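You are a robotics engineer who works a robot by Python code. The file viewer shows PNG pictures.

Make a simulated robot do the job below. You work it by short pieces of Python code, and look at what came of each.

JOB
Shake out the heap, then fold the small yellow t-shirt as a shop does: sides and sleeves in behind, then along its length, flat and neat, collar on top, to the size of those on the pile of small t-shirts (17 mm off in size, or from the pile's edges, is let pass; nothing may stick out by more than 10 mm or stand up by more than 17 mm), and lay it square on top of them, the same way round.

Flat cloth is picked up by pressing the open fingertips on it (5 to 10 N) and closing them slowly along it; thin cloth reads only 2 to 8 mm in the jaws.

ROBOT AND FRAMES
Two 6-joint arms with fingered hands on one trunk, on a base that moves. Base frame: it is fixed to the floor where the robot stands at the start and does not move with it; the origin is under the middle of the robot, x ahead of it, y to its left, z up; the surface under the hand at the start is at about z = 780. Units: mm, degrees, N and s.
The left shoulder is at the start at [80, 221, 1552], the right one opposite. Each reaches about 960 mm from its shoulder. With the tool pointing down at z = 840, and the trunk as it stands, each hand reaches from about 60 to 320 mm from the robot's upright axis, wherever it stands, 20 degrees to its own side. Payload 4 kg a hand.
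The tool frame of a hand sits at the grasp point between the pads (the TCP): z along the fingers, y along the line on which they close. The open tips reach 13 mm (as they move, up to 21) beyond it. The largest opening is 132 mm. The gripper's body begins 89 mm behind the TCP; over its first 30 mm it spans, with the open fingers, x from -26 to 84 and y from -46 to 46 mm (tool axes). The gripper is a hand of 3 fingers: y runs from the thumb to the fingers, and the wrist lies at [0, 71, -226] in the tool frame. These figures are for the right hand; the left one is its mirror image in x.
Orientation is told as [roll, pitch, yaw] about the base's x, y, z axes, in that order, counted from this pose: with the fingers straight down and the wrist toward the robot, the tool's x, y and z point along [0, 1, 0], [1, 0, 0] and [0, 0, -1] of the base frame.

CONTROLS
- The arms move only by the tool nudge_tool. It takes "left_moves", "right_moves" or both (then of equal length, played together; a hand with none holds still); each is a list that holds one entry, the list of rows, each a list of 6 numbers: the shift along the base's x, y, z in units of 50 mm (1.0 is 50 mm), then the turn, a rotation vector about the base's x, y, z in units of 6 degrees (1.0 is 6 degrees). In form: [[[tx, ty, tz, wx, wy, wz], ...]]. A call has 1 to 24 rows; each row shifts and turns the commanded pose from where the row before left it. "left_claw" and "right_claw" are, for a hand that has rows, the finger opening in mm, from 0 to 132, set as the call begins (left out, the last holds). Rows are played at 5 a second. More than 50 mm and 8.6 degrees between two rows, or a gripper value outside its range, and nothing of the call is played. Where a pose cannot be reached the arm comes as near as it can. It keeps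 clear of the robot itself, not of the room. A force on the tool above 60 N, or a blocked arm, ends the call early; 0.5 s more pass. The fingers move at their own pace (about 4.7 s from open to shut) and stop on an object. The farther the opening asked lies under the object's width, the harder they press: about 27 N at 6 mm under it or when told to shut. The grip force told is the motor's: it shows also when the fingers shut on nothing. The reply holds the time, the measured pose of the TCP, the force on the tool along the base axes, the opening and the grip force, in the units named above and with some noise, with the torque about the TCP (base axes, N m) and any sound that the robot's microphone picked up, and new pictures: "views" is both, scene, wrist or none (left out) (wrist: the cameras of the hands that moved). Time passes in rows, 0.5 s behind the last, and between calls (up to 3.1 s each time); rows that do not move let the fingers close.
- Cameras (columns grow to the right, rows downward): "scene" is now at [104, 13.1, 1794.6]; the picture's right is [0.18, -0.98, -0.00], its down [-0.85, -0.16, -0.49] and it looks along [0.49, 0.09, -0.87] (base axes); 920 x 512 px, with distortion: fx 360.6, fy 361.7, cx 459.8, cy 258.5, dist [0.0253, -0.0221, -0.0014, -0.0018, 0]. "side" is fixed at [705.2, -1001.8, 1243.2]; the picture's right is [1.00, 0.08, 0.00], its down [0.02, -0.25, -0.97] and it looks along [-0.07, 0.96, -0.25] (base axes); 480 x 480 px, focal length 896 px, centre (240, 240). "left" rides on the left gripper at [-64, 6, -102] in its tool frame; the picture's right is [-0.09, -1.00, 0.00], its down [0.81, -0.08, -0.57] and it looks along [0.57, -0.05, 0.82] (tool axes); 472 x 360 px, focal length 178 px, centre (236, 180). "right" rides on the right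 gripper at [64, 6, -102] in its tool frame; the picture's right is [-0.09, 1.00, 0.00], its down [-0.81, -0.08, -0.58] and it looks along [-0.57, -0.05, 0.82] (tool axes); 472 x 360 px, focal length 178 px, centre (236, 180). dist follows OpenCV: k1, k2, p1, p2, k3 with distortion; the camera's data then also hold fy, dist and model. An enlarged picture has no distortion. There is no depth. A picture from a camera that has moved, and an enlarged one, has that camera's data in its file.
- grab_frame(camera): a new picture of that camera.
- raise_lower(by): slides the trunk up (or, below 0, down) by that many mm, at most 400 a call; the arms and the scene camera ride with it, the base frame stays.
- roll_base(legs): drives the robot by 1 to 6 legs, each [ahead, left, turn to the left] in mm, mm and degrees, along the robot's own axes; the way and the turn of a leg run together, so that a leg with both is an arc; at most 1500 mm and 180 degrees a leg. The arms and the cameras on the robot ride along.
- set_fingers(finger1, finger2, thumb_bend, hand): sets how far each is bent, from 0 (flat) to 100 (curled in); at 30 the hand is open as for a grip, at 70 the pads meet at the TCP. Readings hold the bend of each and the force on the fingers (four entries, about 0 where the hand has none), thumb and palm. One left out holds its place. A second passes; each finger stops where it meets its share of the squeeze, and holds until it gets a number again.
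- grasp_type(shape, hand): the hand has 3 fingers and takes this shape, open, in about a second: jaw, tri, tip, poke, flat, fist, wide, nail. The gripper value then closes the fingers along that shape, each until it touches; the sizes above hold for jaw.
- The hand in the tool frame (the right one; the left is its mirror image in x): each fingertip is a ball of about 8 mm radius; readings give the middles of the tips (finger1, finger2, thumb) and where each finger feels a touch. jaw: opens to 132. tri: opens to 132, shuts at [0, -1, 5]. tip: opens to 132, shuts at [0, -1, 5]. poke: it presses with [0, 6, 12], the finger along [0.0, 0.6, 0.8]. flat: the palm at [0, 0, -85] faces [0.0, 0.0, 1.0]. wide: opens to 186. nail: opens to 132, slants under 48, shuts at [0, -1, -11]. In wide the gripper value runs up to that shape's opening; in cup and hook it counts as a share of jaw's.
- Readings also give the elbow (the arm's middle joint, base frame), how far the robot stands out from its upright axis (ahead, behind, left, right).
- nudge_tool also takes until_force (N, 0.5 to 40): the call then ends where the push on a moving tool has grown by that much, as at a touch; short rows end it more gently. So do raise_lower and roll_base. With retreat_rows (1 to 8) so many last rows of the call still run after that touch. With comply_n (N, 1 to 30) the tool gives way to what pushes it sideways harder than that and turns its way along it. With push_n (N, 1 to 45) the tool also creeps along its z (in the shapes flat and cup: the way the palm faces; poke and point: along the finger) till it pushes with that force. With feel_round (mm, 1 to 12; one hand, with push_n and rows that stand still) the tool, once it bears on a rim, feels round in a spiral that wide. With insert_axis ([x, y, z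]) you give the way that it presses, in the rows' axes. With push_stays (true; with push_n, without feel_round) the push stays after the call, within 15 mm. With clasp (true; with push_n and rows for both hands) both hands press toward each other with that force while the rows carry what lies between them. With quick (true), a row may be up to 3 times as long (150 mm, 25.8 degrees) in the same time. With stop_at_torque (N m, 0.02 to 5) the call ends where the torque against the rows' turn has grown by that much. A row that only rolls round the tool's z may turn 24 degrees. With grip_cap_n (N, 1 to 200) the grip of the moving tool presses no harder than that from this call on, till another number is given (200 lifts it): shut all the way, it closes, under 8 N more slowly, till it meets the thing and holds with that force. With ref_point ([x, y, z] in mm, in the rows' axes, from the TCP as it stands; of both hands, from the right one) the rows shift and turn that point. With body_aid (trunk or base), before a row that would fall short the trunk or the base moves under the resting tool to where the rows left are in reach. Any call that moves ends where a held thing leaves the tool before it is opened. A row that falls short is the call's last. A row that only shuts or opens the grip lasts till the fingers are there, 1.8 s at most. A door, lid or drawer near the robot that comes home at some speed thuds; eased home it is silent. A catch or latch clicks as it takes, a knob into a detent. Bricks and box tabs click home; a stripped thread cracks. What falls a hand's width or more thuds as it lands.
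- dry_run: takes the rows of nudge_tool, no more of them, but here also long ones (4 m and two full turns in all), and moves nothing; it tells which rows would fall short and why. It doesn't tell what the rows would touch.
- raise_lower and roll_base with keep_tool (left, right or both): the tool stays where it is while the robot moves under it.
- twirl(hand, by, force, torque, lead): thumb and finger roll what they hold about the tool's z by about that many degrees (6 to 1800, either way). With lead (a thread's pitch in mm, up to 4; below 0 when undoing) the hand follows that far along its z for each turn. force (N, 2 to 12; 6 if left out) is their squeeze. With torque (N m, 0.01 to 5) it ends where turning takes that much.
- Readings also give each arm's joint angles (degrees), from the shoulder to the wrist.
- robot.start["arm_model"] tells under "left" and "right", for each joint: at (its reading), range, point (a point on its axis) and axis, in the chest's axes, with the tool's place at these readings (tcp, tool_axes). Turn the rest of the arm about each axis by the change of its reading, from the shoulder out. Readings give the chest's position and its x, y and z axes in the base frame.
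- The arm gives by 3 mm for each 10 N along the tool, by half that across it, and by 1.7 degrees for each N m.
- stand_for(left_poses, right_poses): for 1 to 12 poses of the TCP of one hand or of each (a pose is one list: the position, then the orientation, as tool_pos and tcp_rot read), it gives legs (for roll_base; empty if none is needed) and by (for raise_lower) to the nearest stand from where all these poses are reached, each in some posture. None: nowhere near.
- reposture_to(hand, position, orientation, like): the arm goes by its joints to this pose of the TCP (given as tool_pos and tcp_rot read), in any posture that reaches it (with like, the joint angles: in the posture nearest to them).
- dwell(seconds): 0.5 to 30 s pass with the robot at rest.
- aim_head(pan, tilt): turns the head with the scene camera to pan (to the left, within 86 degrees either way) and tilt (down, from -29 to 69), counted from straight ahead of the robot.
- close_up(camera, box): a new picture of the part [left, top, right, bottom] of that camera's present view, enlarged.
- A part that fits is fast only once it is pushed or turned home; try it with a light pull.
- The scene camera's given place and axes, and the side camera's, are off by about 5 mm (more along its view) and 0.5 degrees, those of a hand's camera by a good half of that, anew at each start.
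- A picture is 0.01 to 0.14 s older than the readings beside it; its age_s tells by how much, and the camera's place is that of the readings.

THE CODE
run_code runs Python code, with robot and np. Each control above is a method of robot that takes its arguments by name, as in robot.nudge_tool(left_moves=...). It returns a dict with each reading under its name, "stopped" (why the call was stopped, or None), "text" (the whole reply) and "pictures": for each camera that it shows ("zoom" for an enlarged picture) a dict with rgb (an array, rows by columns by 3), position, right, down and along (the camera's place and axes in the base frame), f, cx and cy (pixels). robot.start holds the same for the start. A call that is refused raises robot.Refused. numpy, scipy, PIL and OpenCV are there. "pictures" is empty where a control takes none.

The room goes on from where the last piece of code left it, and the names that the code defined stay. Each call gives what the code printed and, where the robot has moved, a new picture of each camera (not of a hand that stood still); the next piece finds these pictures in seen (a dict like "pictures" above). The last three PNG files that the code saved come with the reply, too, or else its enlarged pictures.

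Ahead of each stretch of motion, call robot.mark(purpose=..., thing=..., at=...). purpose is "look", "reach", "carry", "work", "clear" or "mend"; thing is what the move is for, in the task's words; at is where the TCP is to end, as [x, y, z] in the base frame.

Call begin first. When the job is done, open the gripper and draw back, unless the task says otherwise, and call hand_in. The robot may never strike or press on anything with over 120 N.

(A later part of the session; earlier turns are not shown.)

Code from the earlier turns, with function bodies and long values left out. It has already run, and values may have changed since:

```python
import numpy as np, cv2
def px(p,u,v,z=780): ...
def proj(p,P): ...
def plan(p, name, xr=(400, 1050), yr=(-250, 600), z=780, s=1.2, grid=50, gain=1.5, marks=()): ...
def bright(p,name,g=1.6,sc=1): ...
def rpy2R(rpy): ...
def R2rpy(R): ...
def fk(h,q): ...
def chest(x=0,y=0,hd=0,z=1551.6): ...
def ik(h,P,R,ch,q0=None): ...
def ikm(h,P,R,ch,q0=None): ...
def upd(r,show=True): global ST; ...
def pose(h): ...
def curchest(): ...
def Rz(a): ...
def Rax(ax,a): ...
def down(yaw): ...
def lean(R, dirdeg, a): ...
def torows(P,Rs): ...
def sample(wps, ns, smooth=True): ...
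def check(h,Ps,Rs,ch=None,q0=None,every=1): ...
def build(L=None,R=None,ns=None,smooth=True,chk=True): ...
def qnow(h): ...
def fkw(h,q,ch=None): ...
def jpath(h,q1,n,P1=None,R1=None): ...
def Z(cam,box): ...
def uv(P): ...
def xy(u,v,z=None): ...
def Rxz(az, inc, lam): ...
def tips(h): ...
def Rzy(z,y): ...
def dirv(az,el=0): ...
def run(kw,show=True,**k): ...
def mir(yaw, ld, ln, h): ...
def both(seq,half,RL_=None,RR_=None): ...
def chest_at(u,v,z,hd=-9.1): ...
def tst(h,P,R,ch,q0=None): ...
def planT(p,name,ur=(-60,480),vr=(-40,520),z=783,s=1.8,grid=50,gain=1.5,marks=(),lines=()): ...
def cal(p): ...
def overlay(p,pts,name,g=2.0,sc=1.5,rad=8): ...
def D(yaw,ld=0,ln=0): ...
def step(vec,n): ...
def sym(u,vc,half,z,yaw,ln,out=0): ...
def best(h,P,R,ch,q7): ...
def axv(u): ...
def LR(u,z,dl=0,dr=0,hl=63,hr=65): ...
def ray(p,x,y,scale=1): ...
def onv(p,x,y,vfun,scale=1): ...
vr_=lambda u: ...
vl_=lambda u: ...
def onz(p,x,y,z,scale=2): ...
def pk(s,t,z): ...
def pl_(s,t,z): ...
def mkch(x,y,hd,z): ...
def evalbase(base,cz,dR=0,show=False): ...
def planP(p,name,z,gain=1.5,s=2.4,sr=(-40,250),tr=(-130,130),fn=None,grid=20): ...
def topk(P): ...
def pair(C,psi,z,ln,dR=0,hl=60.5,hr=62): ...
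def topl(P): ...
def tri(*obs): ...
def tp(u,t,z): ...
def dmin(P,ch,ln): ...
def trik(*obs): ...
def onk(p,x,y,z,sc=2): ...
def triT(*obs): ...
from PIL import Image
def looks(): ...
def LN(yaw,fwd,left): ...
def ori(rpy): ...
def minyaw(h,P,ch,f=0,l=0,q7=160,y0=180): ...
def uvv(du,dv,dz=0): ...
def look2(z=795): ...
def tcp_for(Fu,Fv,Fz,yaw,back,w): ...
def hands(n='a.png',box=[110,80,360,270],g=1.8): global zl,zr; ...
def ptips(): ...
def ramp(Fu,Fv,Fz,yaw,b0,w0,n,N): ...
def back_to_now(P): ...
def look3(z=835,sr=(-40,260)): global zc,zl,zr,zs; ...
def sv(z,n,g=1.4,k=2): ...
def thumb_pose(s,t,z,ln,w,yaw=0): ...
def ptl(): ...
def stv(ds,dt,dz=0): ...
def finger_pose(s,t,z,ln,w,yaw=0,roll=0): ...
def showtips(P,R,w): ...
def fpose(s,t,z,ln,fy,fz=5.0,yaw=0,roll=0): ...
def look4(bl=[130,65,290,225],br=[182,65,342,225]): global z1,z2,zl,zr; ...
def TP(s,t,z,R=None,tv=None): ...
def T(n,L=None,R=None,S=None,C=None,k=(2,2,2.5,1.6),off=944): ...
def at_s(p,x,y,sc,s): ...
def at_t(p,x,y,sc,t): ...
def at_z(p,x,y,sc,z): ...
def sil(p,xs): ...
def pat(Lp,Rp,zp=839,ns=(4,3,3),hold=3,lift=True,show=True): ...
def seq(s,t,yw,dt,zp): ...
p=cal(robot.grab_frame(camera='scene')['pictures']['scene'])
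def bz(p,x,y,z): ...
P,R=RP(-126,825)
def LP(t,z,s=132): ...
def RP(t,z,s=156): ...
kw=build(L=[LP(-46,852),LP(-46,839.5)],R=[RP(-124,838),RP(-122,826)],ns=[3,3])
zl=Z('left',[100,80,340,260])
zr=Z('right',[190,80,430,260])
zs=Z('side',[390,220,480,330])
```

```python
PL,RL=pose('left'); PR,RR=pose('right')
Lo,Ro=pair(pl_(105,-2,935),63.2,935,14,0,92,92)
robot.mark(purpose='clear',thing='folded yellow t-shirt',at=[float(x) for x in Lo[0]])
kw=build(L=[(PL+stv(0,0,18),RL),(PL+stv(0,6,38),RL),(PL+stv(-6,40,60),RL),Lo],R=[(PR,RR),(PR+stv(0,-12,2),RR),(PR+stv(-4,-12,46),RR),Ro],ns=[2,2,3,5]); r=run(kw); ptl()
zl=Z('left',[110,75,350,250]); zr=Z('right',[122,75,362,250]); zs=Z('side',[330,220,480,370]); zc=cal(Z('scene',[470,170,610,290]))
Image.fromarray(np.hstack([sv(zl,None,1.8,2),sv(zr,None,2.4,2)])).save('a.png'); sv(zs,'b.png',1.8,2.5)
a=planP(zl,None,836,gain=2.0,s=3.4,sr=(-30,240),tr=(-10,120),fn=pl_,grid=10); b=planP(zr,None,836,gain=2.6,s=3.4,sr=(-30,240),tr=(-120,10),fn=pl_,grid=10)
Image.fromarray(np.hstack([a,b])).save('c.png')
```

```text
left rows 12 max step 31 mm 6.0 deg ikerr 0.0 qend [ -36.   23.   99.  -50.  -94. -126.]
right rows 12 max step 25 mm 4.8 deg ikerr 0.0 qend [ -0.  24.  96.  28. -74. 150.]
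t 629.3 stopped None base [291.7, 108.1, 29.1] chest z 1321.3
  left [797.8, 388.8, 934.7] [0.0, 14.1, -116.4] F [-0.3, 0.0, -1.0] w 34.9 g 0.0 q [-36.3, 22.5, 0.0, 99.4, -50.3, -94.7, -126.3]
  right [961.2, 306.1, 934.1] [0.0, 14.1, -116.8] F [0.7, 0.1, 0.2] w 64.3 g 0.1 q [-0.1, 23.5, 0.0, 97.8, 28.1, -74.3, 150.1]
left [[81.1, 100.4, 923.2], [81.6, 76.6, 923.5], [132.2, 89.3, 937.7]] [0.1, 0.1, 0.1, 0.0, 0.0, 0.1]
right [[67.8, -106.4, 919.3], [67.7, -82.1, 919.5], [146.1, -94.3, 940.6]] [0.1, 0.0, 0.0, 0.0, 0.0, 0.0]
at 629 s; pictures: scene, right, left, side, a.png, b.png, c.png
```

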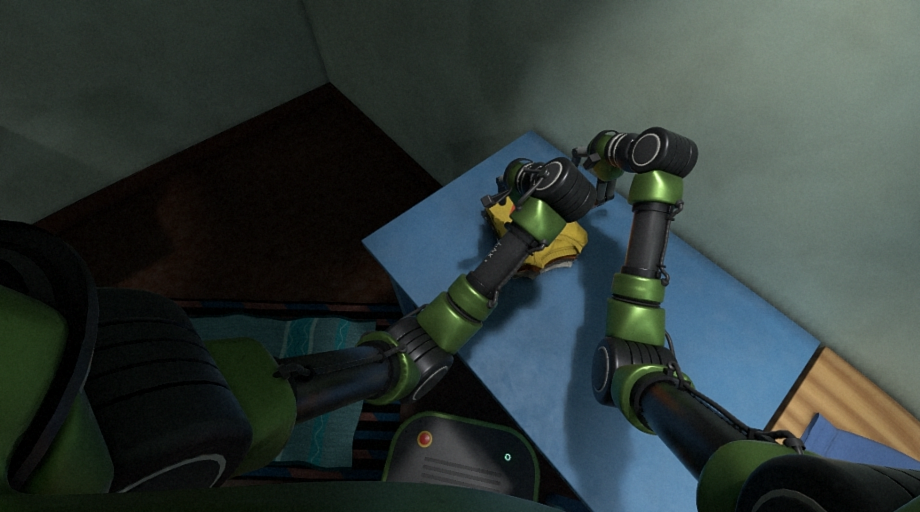

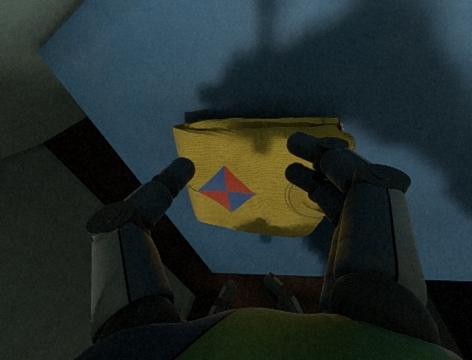

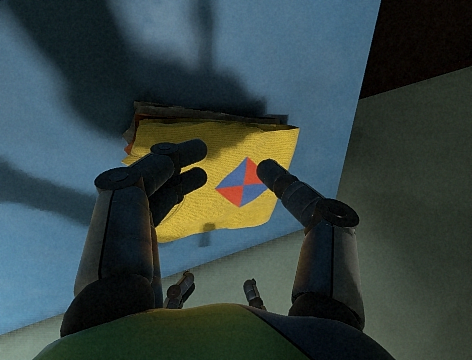

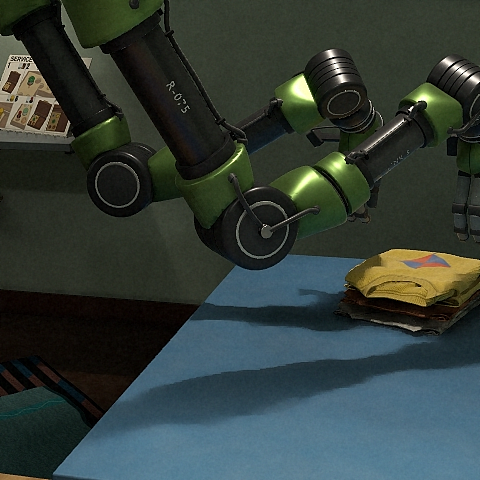

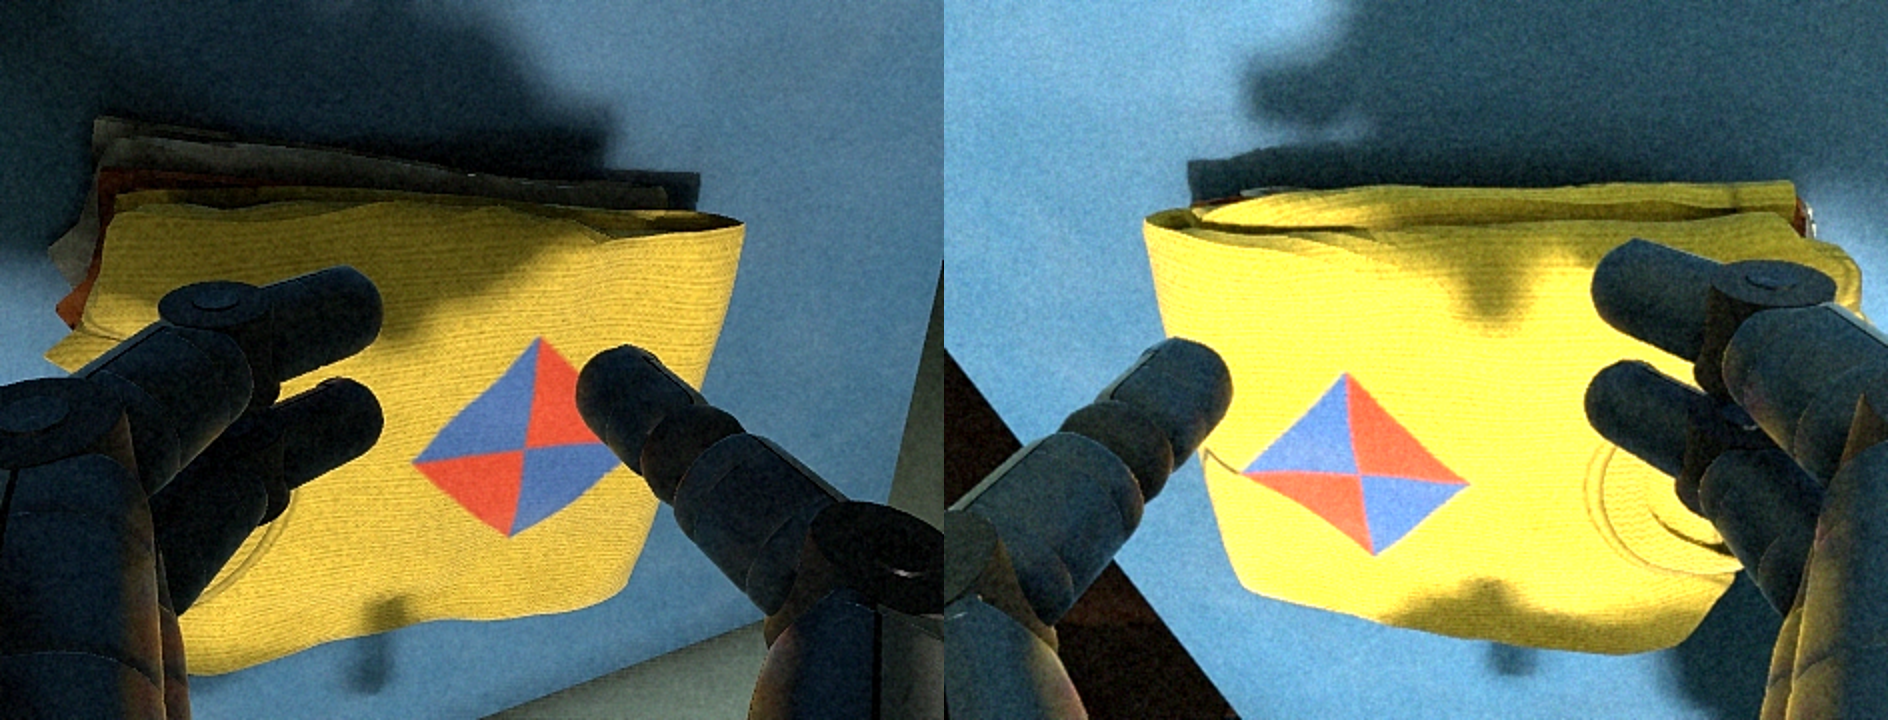

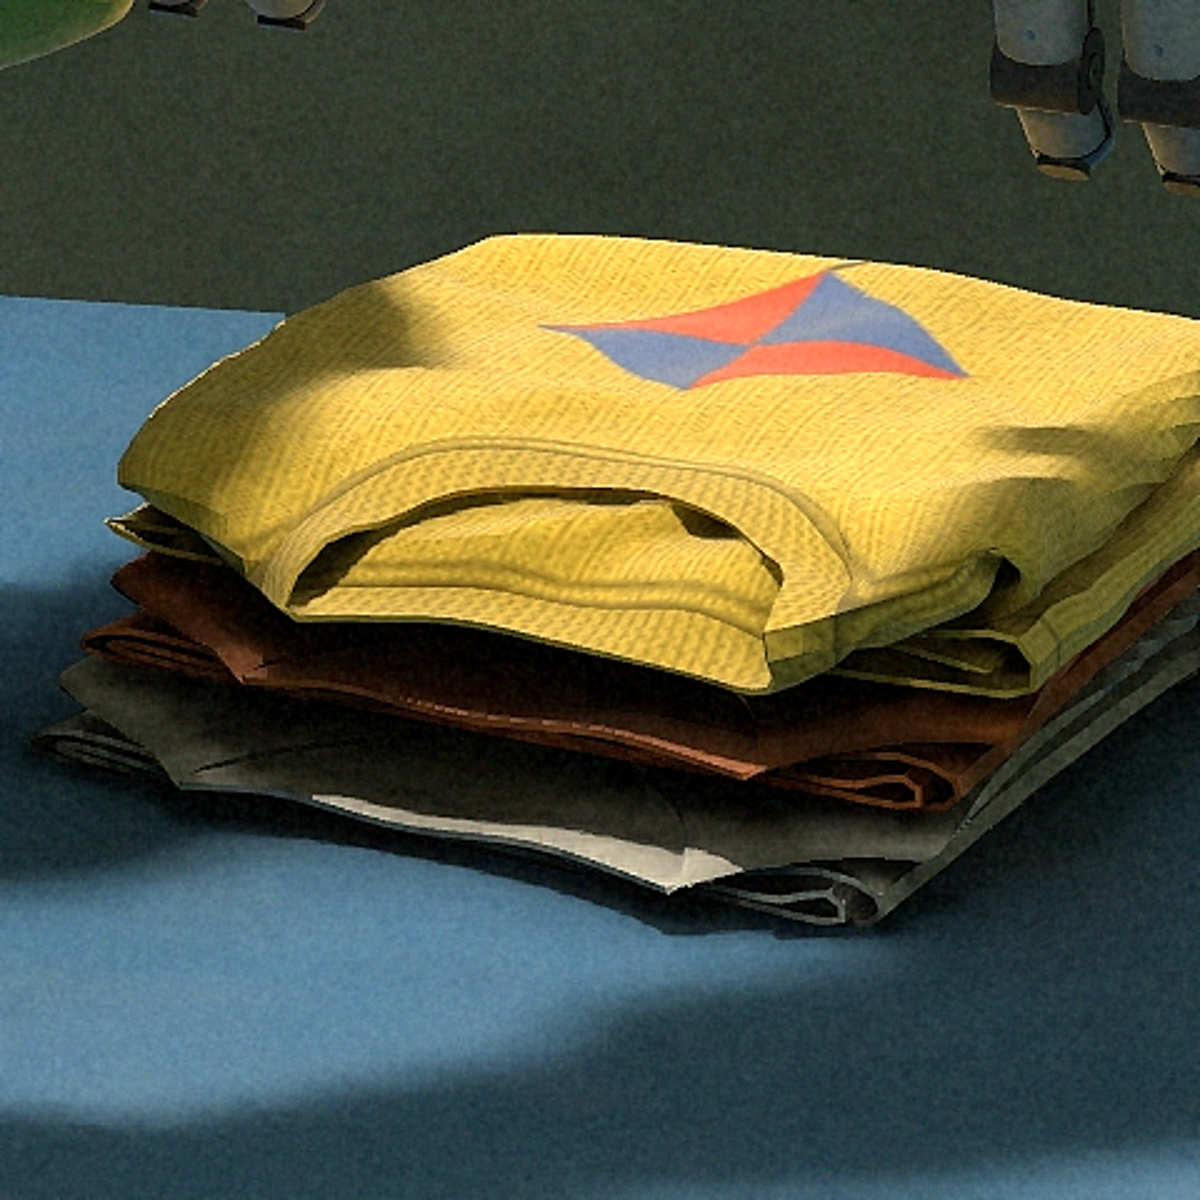

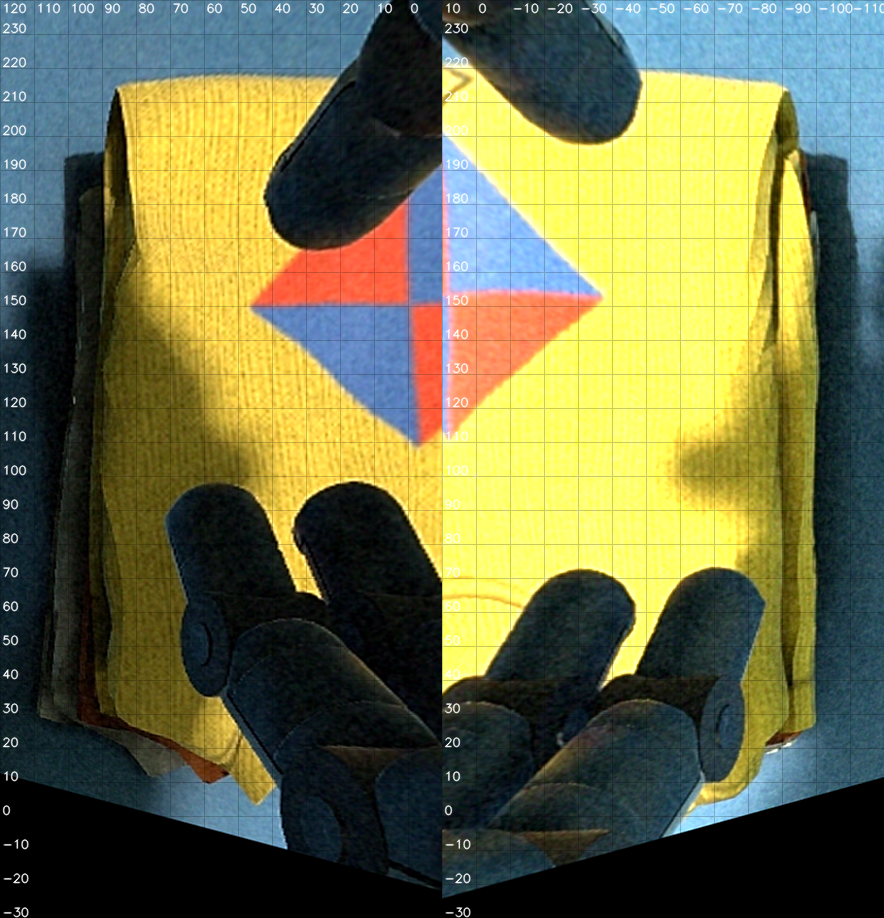

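```python
T('kite near',L=(412,463),R=(1469,485),S=(685,389))
T('kite centre',L=(525,450),R=(1361,475),S=(753,345))
T('kite left',L=(540,337),R=(1375,556),S=(538,325))
T('kite right',L=(511,537),R=(1346,372),S=(970,376))
T('neckL',L=(44,358),S=(290,617))
print('fold',[at_z(zl,x,y,2,840).tolist() for x,y in[(744,226),(722,330),(672,470),(628,585)]],[at_z(zr,x-944,y,2,840).tolist() for x,y in[(1144,222),(1165,330),(1208,470),(1243,580)]])
print('ridge',[at_s(zs,x,y,2.5,200).tolist() for x,y in[(520,234),(700,243),(880,262),(1190,319)]])
print('left edge z',[at_t(zs,x,y,2.5,85).tolist() for x,y in[(380,280),(287,316),(200,374),(150,418)]])
print('right bottom edge',[at_z(zr,x-944,y,2,828).tolist() for x,y in[(1250,199),(1380,184),(1550,187),(1790,181)]])
print('right top edge',[at_z(zr,x-944,y,2,843).tolist() for x,y in[(1250,233),(1390,226),(1550,223),(1700,219),(1770,212)]])
print('left top edge',[at_z(zl,x,y,2,841).tolist() for x,y in[(680,234),(610,239),(540,213),(400,201),(230,216),(130,211)]])
print('left bottom edge',[at_z(zl,x,y,2,828).tolist() for x,y in[(680,210),(540,203),(300,190),(130,192)]])
```

```text
kite near [108.5   3.3 846.2] [1.5, 2.5, 2.5]
kite centre [149.1   4.2 844.9] [1.5, 2.4, 2.6]
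kite left [149.1  49.  842.5] [1.1, 2.7, 2.8]
kite right [149.1 -39.8 844.7] [2.2, 2.3, 2.9]
neckL [  0.   39.1 826.7] [0.3, 0.3]
fold [[212.0, 86.1, 840.0], [216.1, 49.0, 840.0], [213.5, -13.6, 840.0], [209.3, -80.0, 840.0]] [[211.2, -91.6, 840.0], [215.7, -53.2, 840.0], [215.9, 9.6, 840.0], [215.5, 73.6, 840.0]]
ridge [[200.0, 74.8, 848.6], [200.0, 35.4, 852.2], [200.0, -3.1, 853.7], [200.0, -67.3, 851.0]]
left edge z [[149.0, 85.0, 849.3], [101.3, 85.0, 853.2], [59.3, 85.0, 851.7], [36.3, 85.0, 848.6]]
right bottom edge [[179.0, -94.6, 828.0], [135.8, -98.4, 828.0], [86.2, -96.6, 828.0], [25.2, -97.0, 828.0]]
right top edge [[173.7, -89.0, 843.0], [129.6, -90.9, 843.0], [85.0, -91.5, 843.0], [47.6, -92.3, 843.0], [31.7, -94.0, 843.0]]
left top edge [[189.5, 83.6, 841.0], [166.3, 81.8, 841.0], [142.7, 89.4, 841.0], [102.1, 91.9, 841.0], [57.9, 87.0, 841.0], [34.3, 87.9, 841.0]]
left bottom edge [[195.1, 86.9, 828.0], [146.9, 88.1, 828.0], [76.0, 90.2, 828.0], [32.5, 88.6, 828.0]]
at 629 s; pictures: none, as the robot has not moved
```

```python
PL,RL=pose('left'); PR,RR=pose('right')
Le=(pl_(-40,230,1040),lean(down(63.2+180-20),43.2,14)); Re=(pl_(-110,-150,1040),lean(down(63.2+180-12),51.2,14))
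robot.mark(purpose='clear',thing='folded yellow t-shirt',at=[float(x) for x in Le[0]])
kw=build(L=[(PL+stv(-20,20,45),RL),Le],R=[(PR+stv(-30,-8,45),RR),Re],ns=[3,8]); r=run(kw,left_claw=120,right_claw=120)
zc=cal(Z('scene',[460,160,620,300])); zs=Z('side',[330,220,480,370]); sv(zc,'a.png',1.5,1.5); sv(zs,'b.png',1.5,2)
a=planP(zc,'c.png',838,gain=1.5,s=3,sr=(-40,250),tr=(-130,130),fn=pl_)
```

```text
left rows 11 max step 30 mm 2.6 deg ikerr 0.0 qend [ -50.    8.  145.  -51. -111. -154.]
right rows 11 max step 33 mm 1.5 deg ikerr 0.0 qend [  23.   18.  129.   35. -100.  157.]
t 632.1 stopped None base [291.7, 108.1, 29.1] chest z 1321.3
  left [606.1, 322.9, 1040.3] [0.0, 14.2, -136.7] F [0.2, -0.5, -0.3] w 118.8 g 0.0 q [-50.4, 7.8, 0.0, 145.0, -51.8, -111.2, -153.7]
  right [913.7, 88.7, 1040.3] [-0.2, 14.1, -128.8] F [0.7, 0.2, -0.2] w 120.4 g 0.1 q [23.0, 17.8, 0.0, 129.3, 36.0, -100.5, 157.1]
at 632 s; pictures: scene, right, left, side, a.png, b.png, c.png
```

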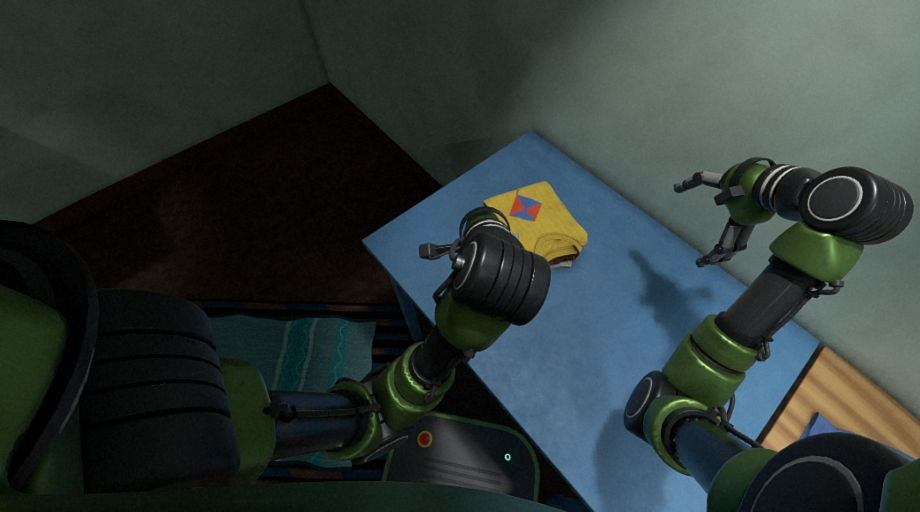

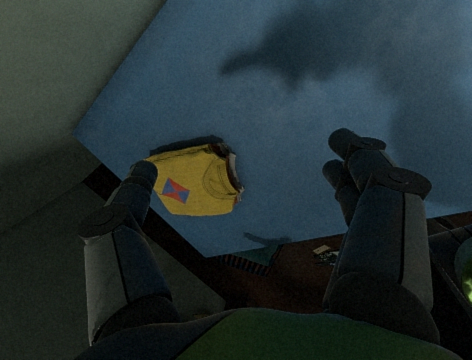

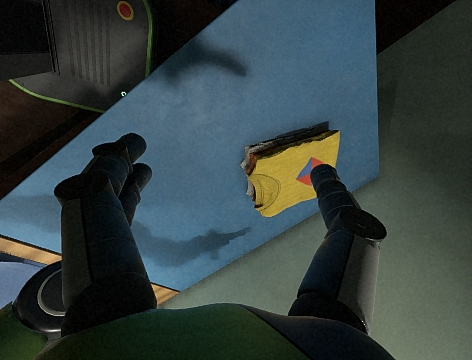

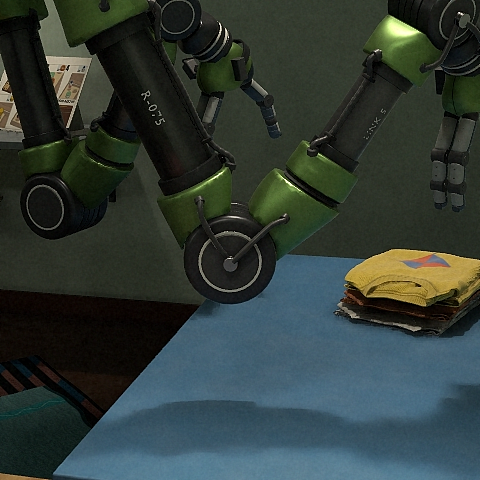

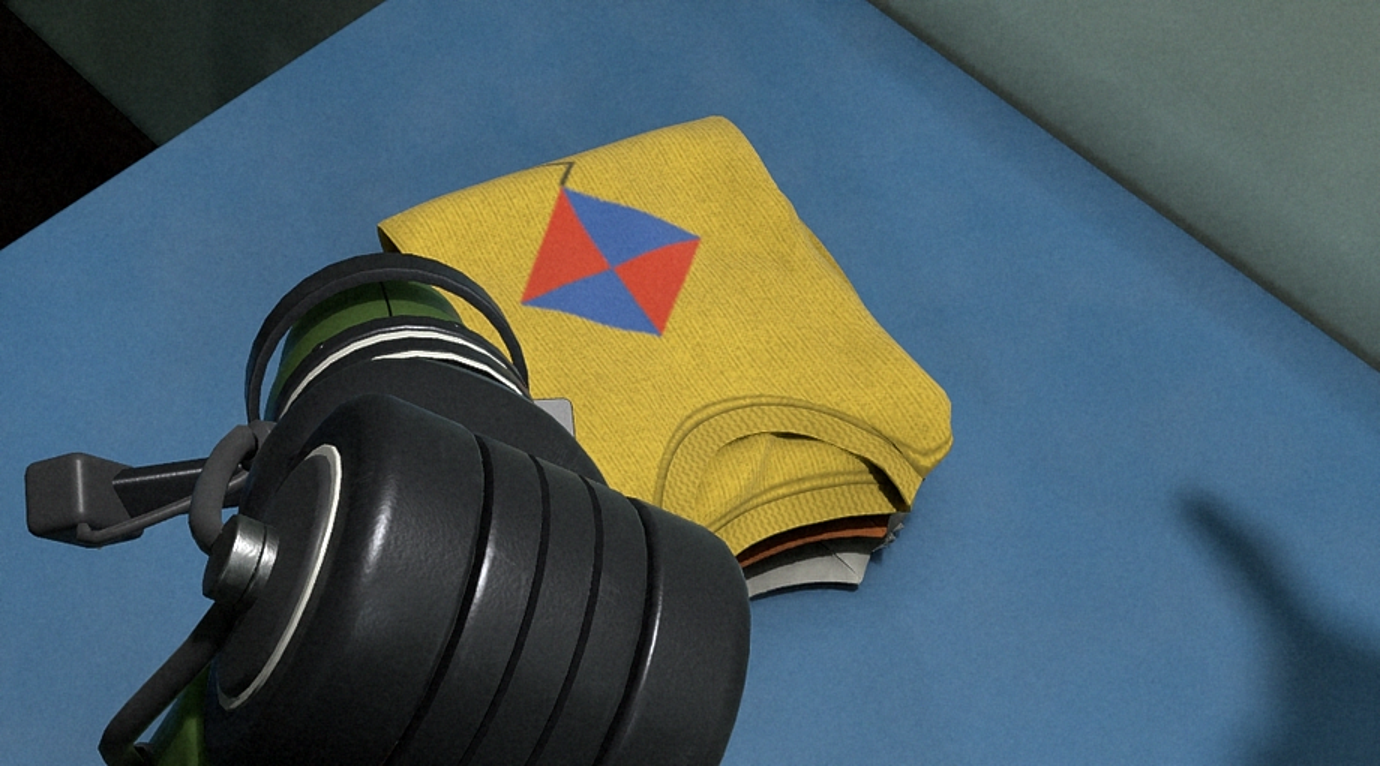

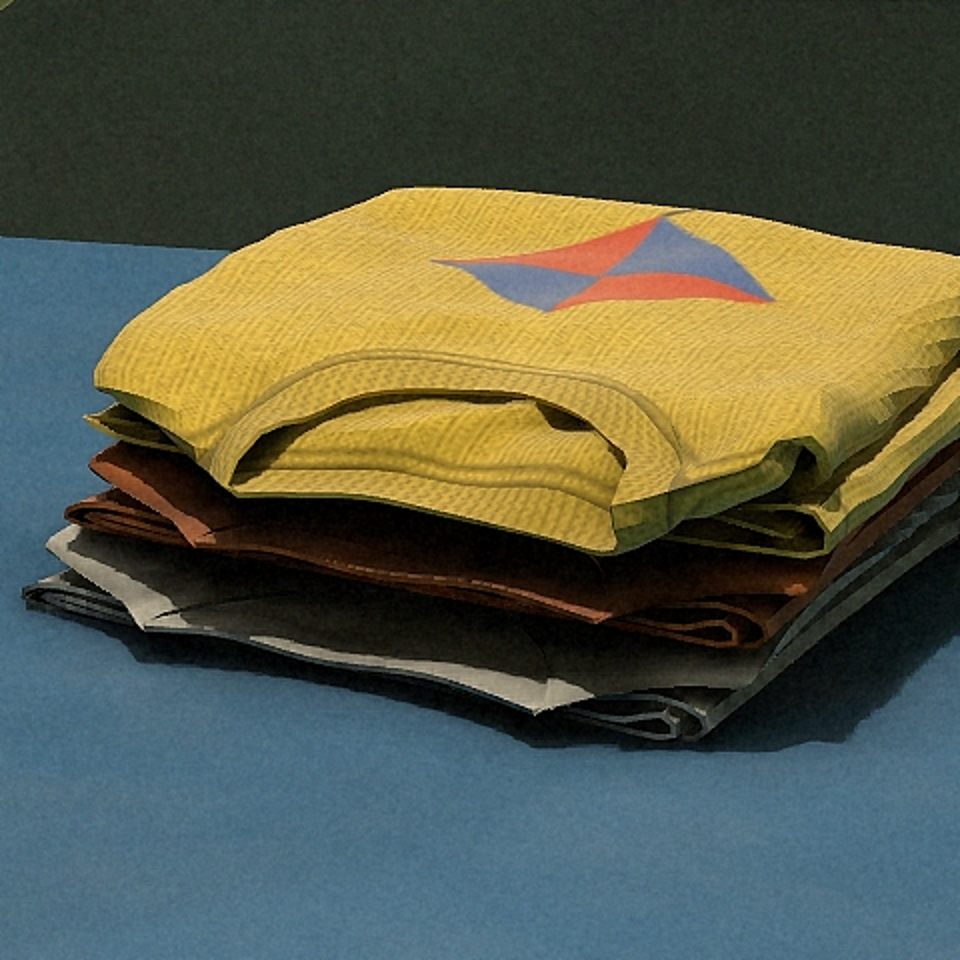

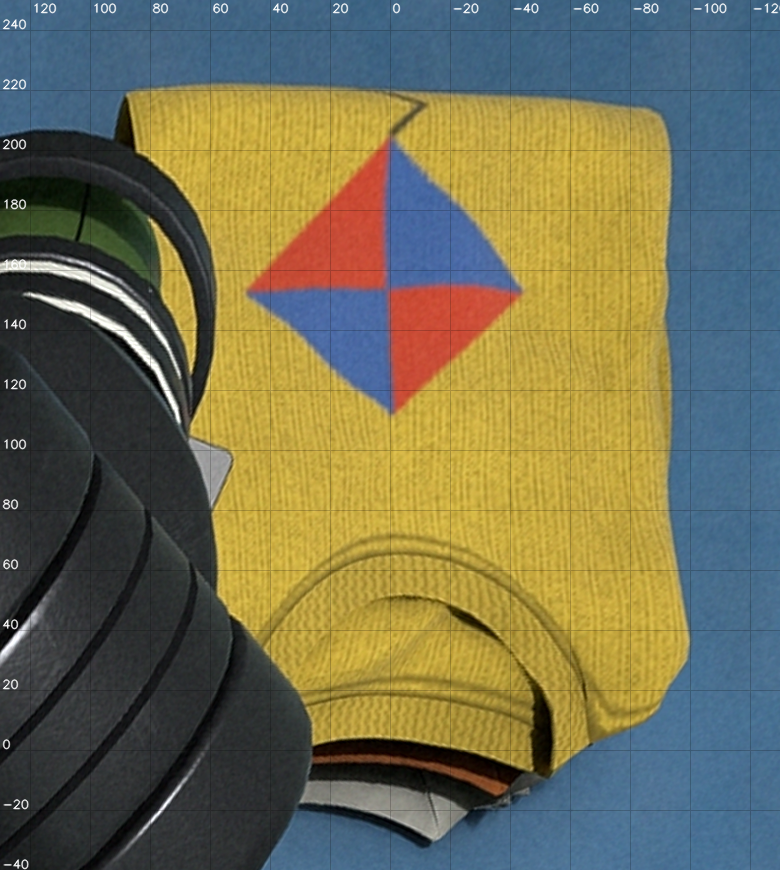

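Request:
hand_in()

```text
Handed in.
```

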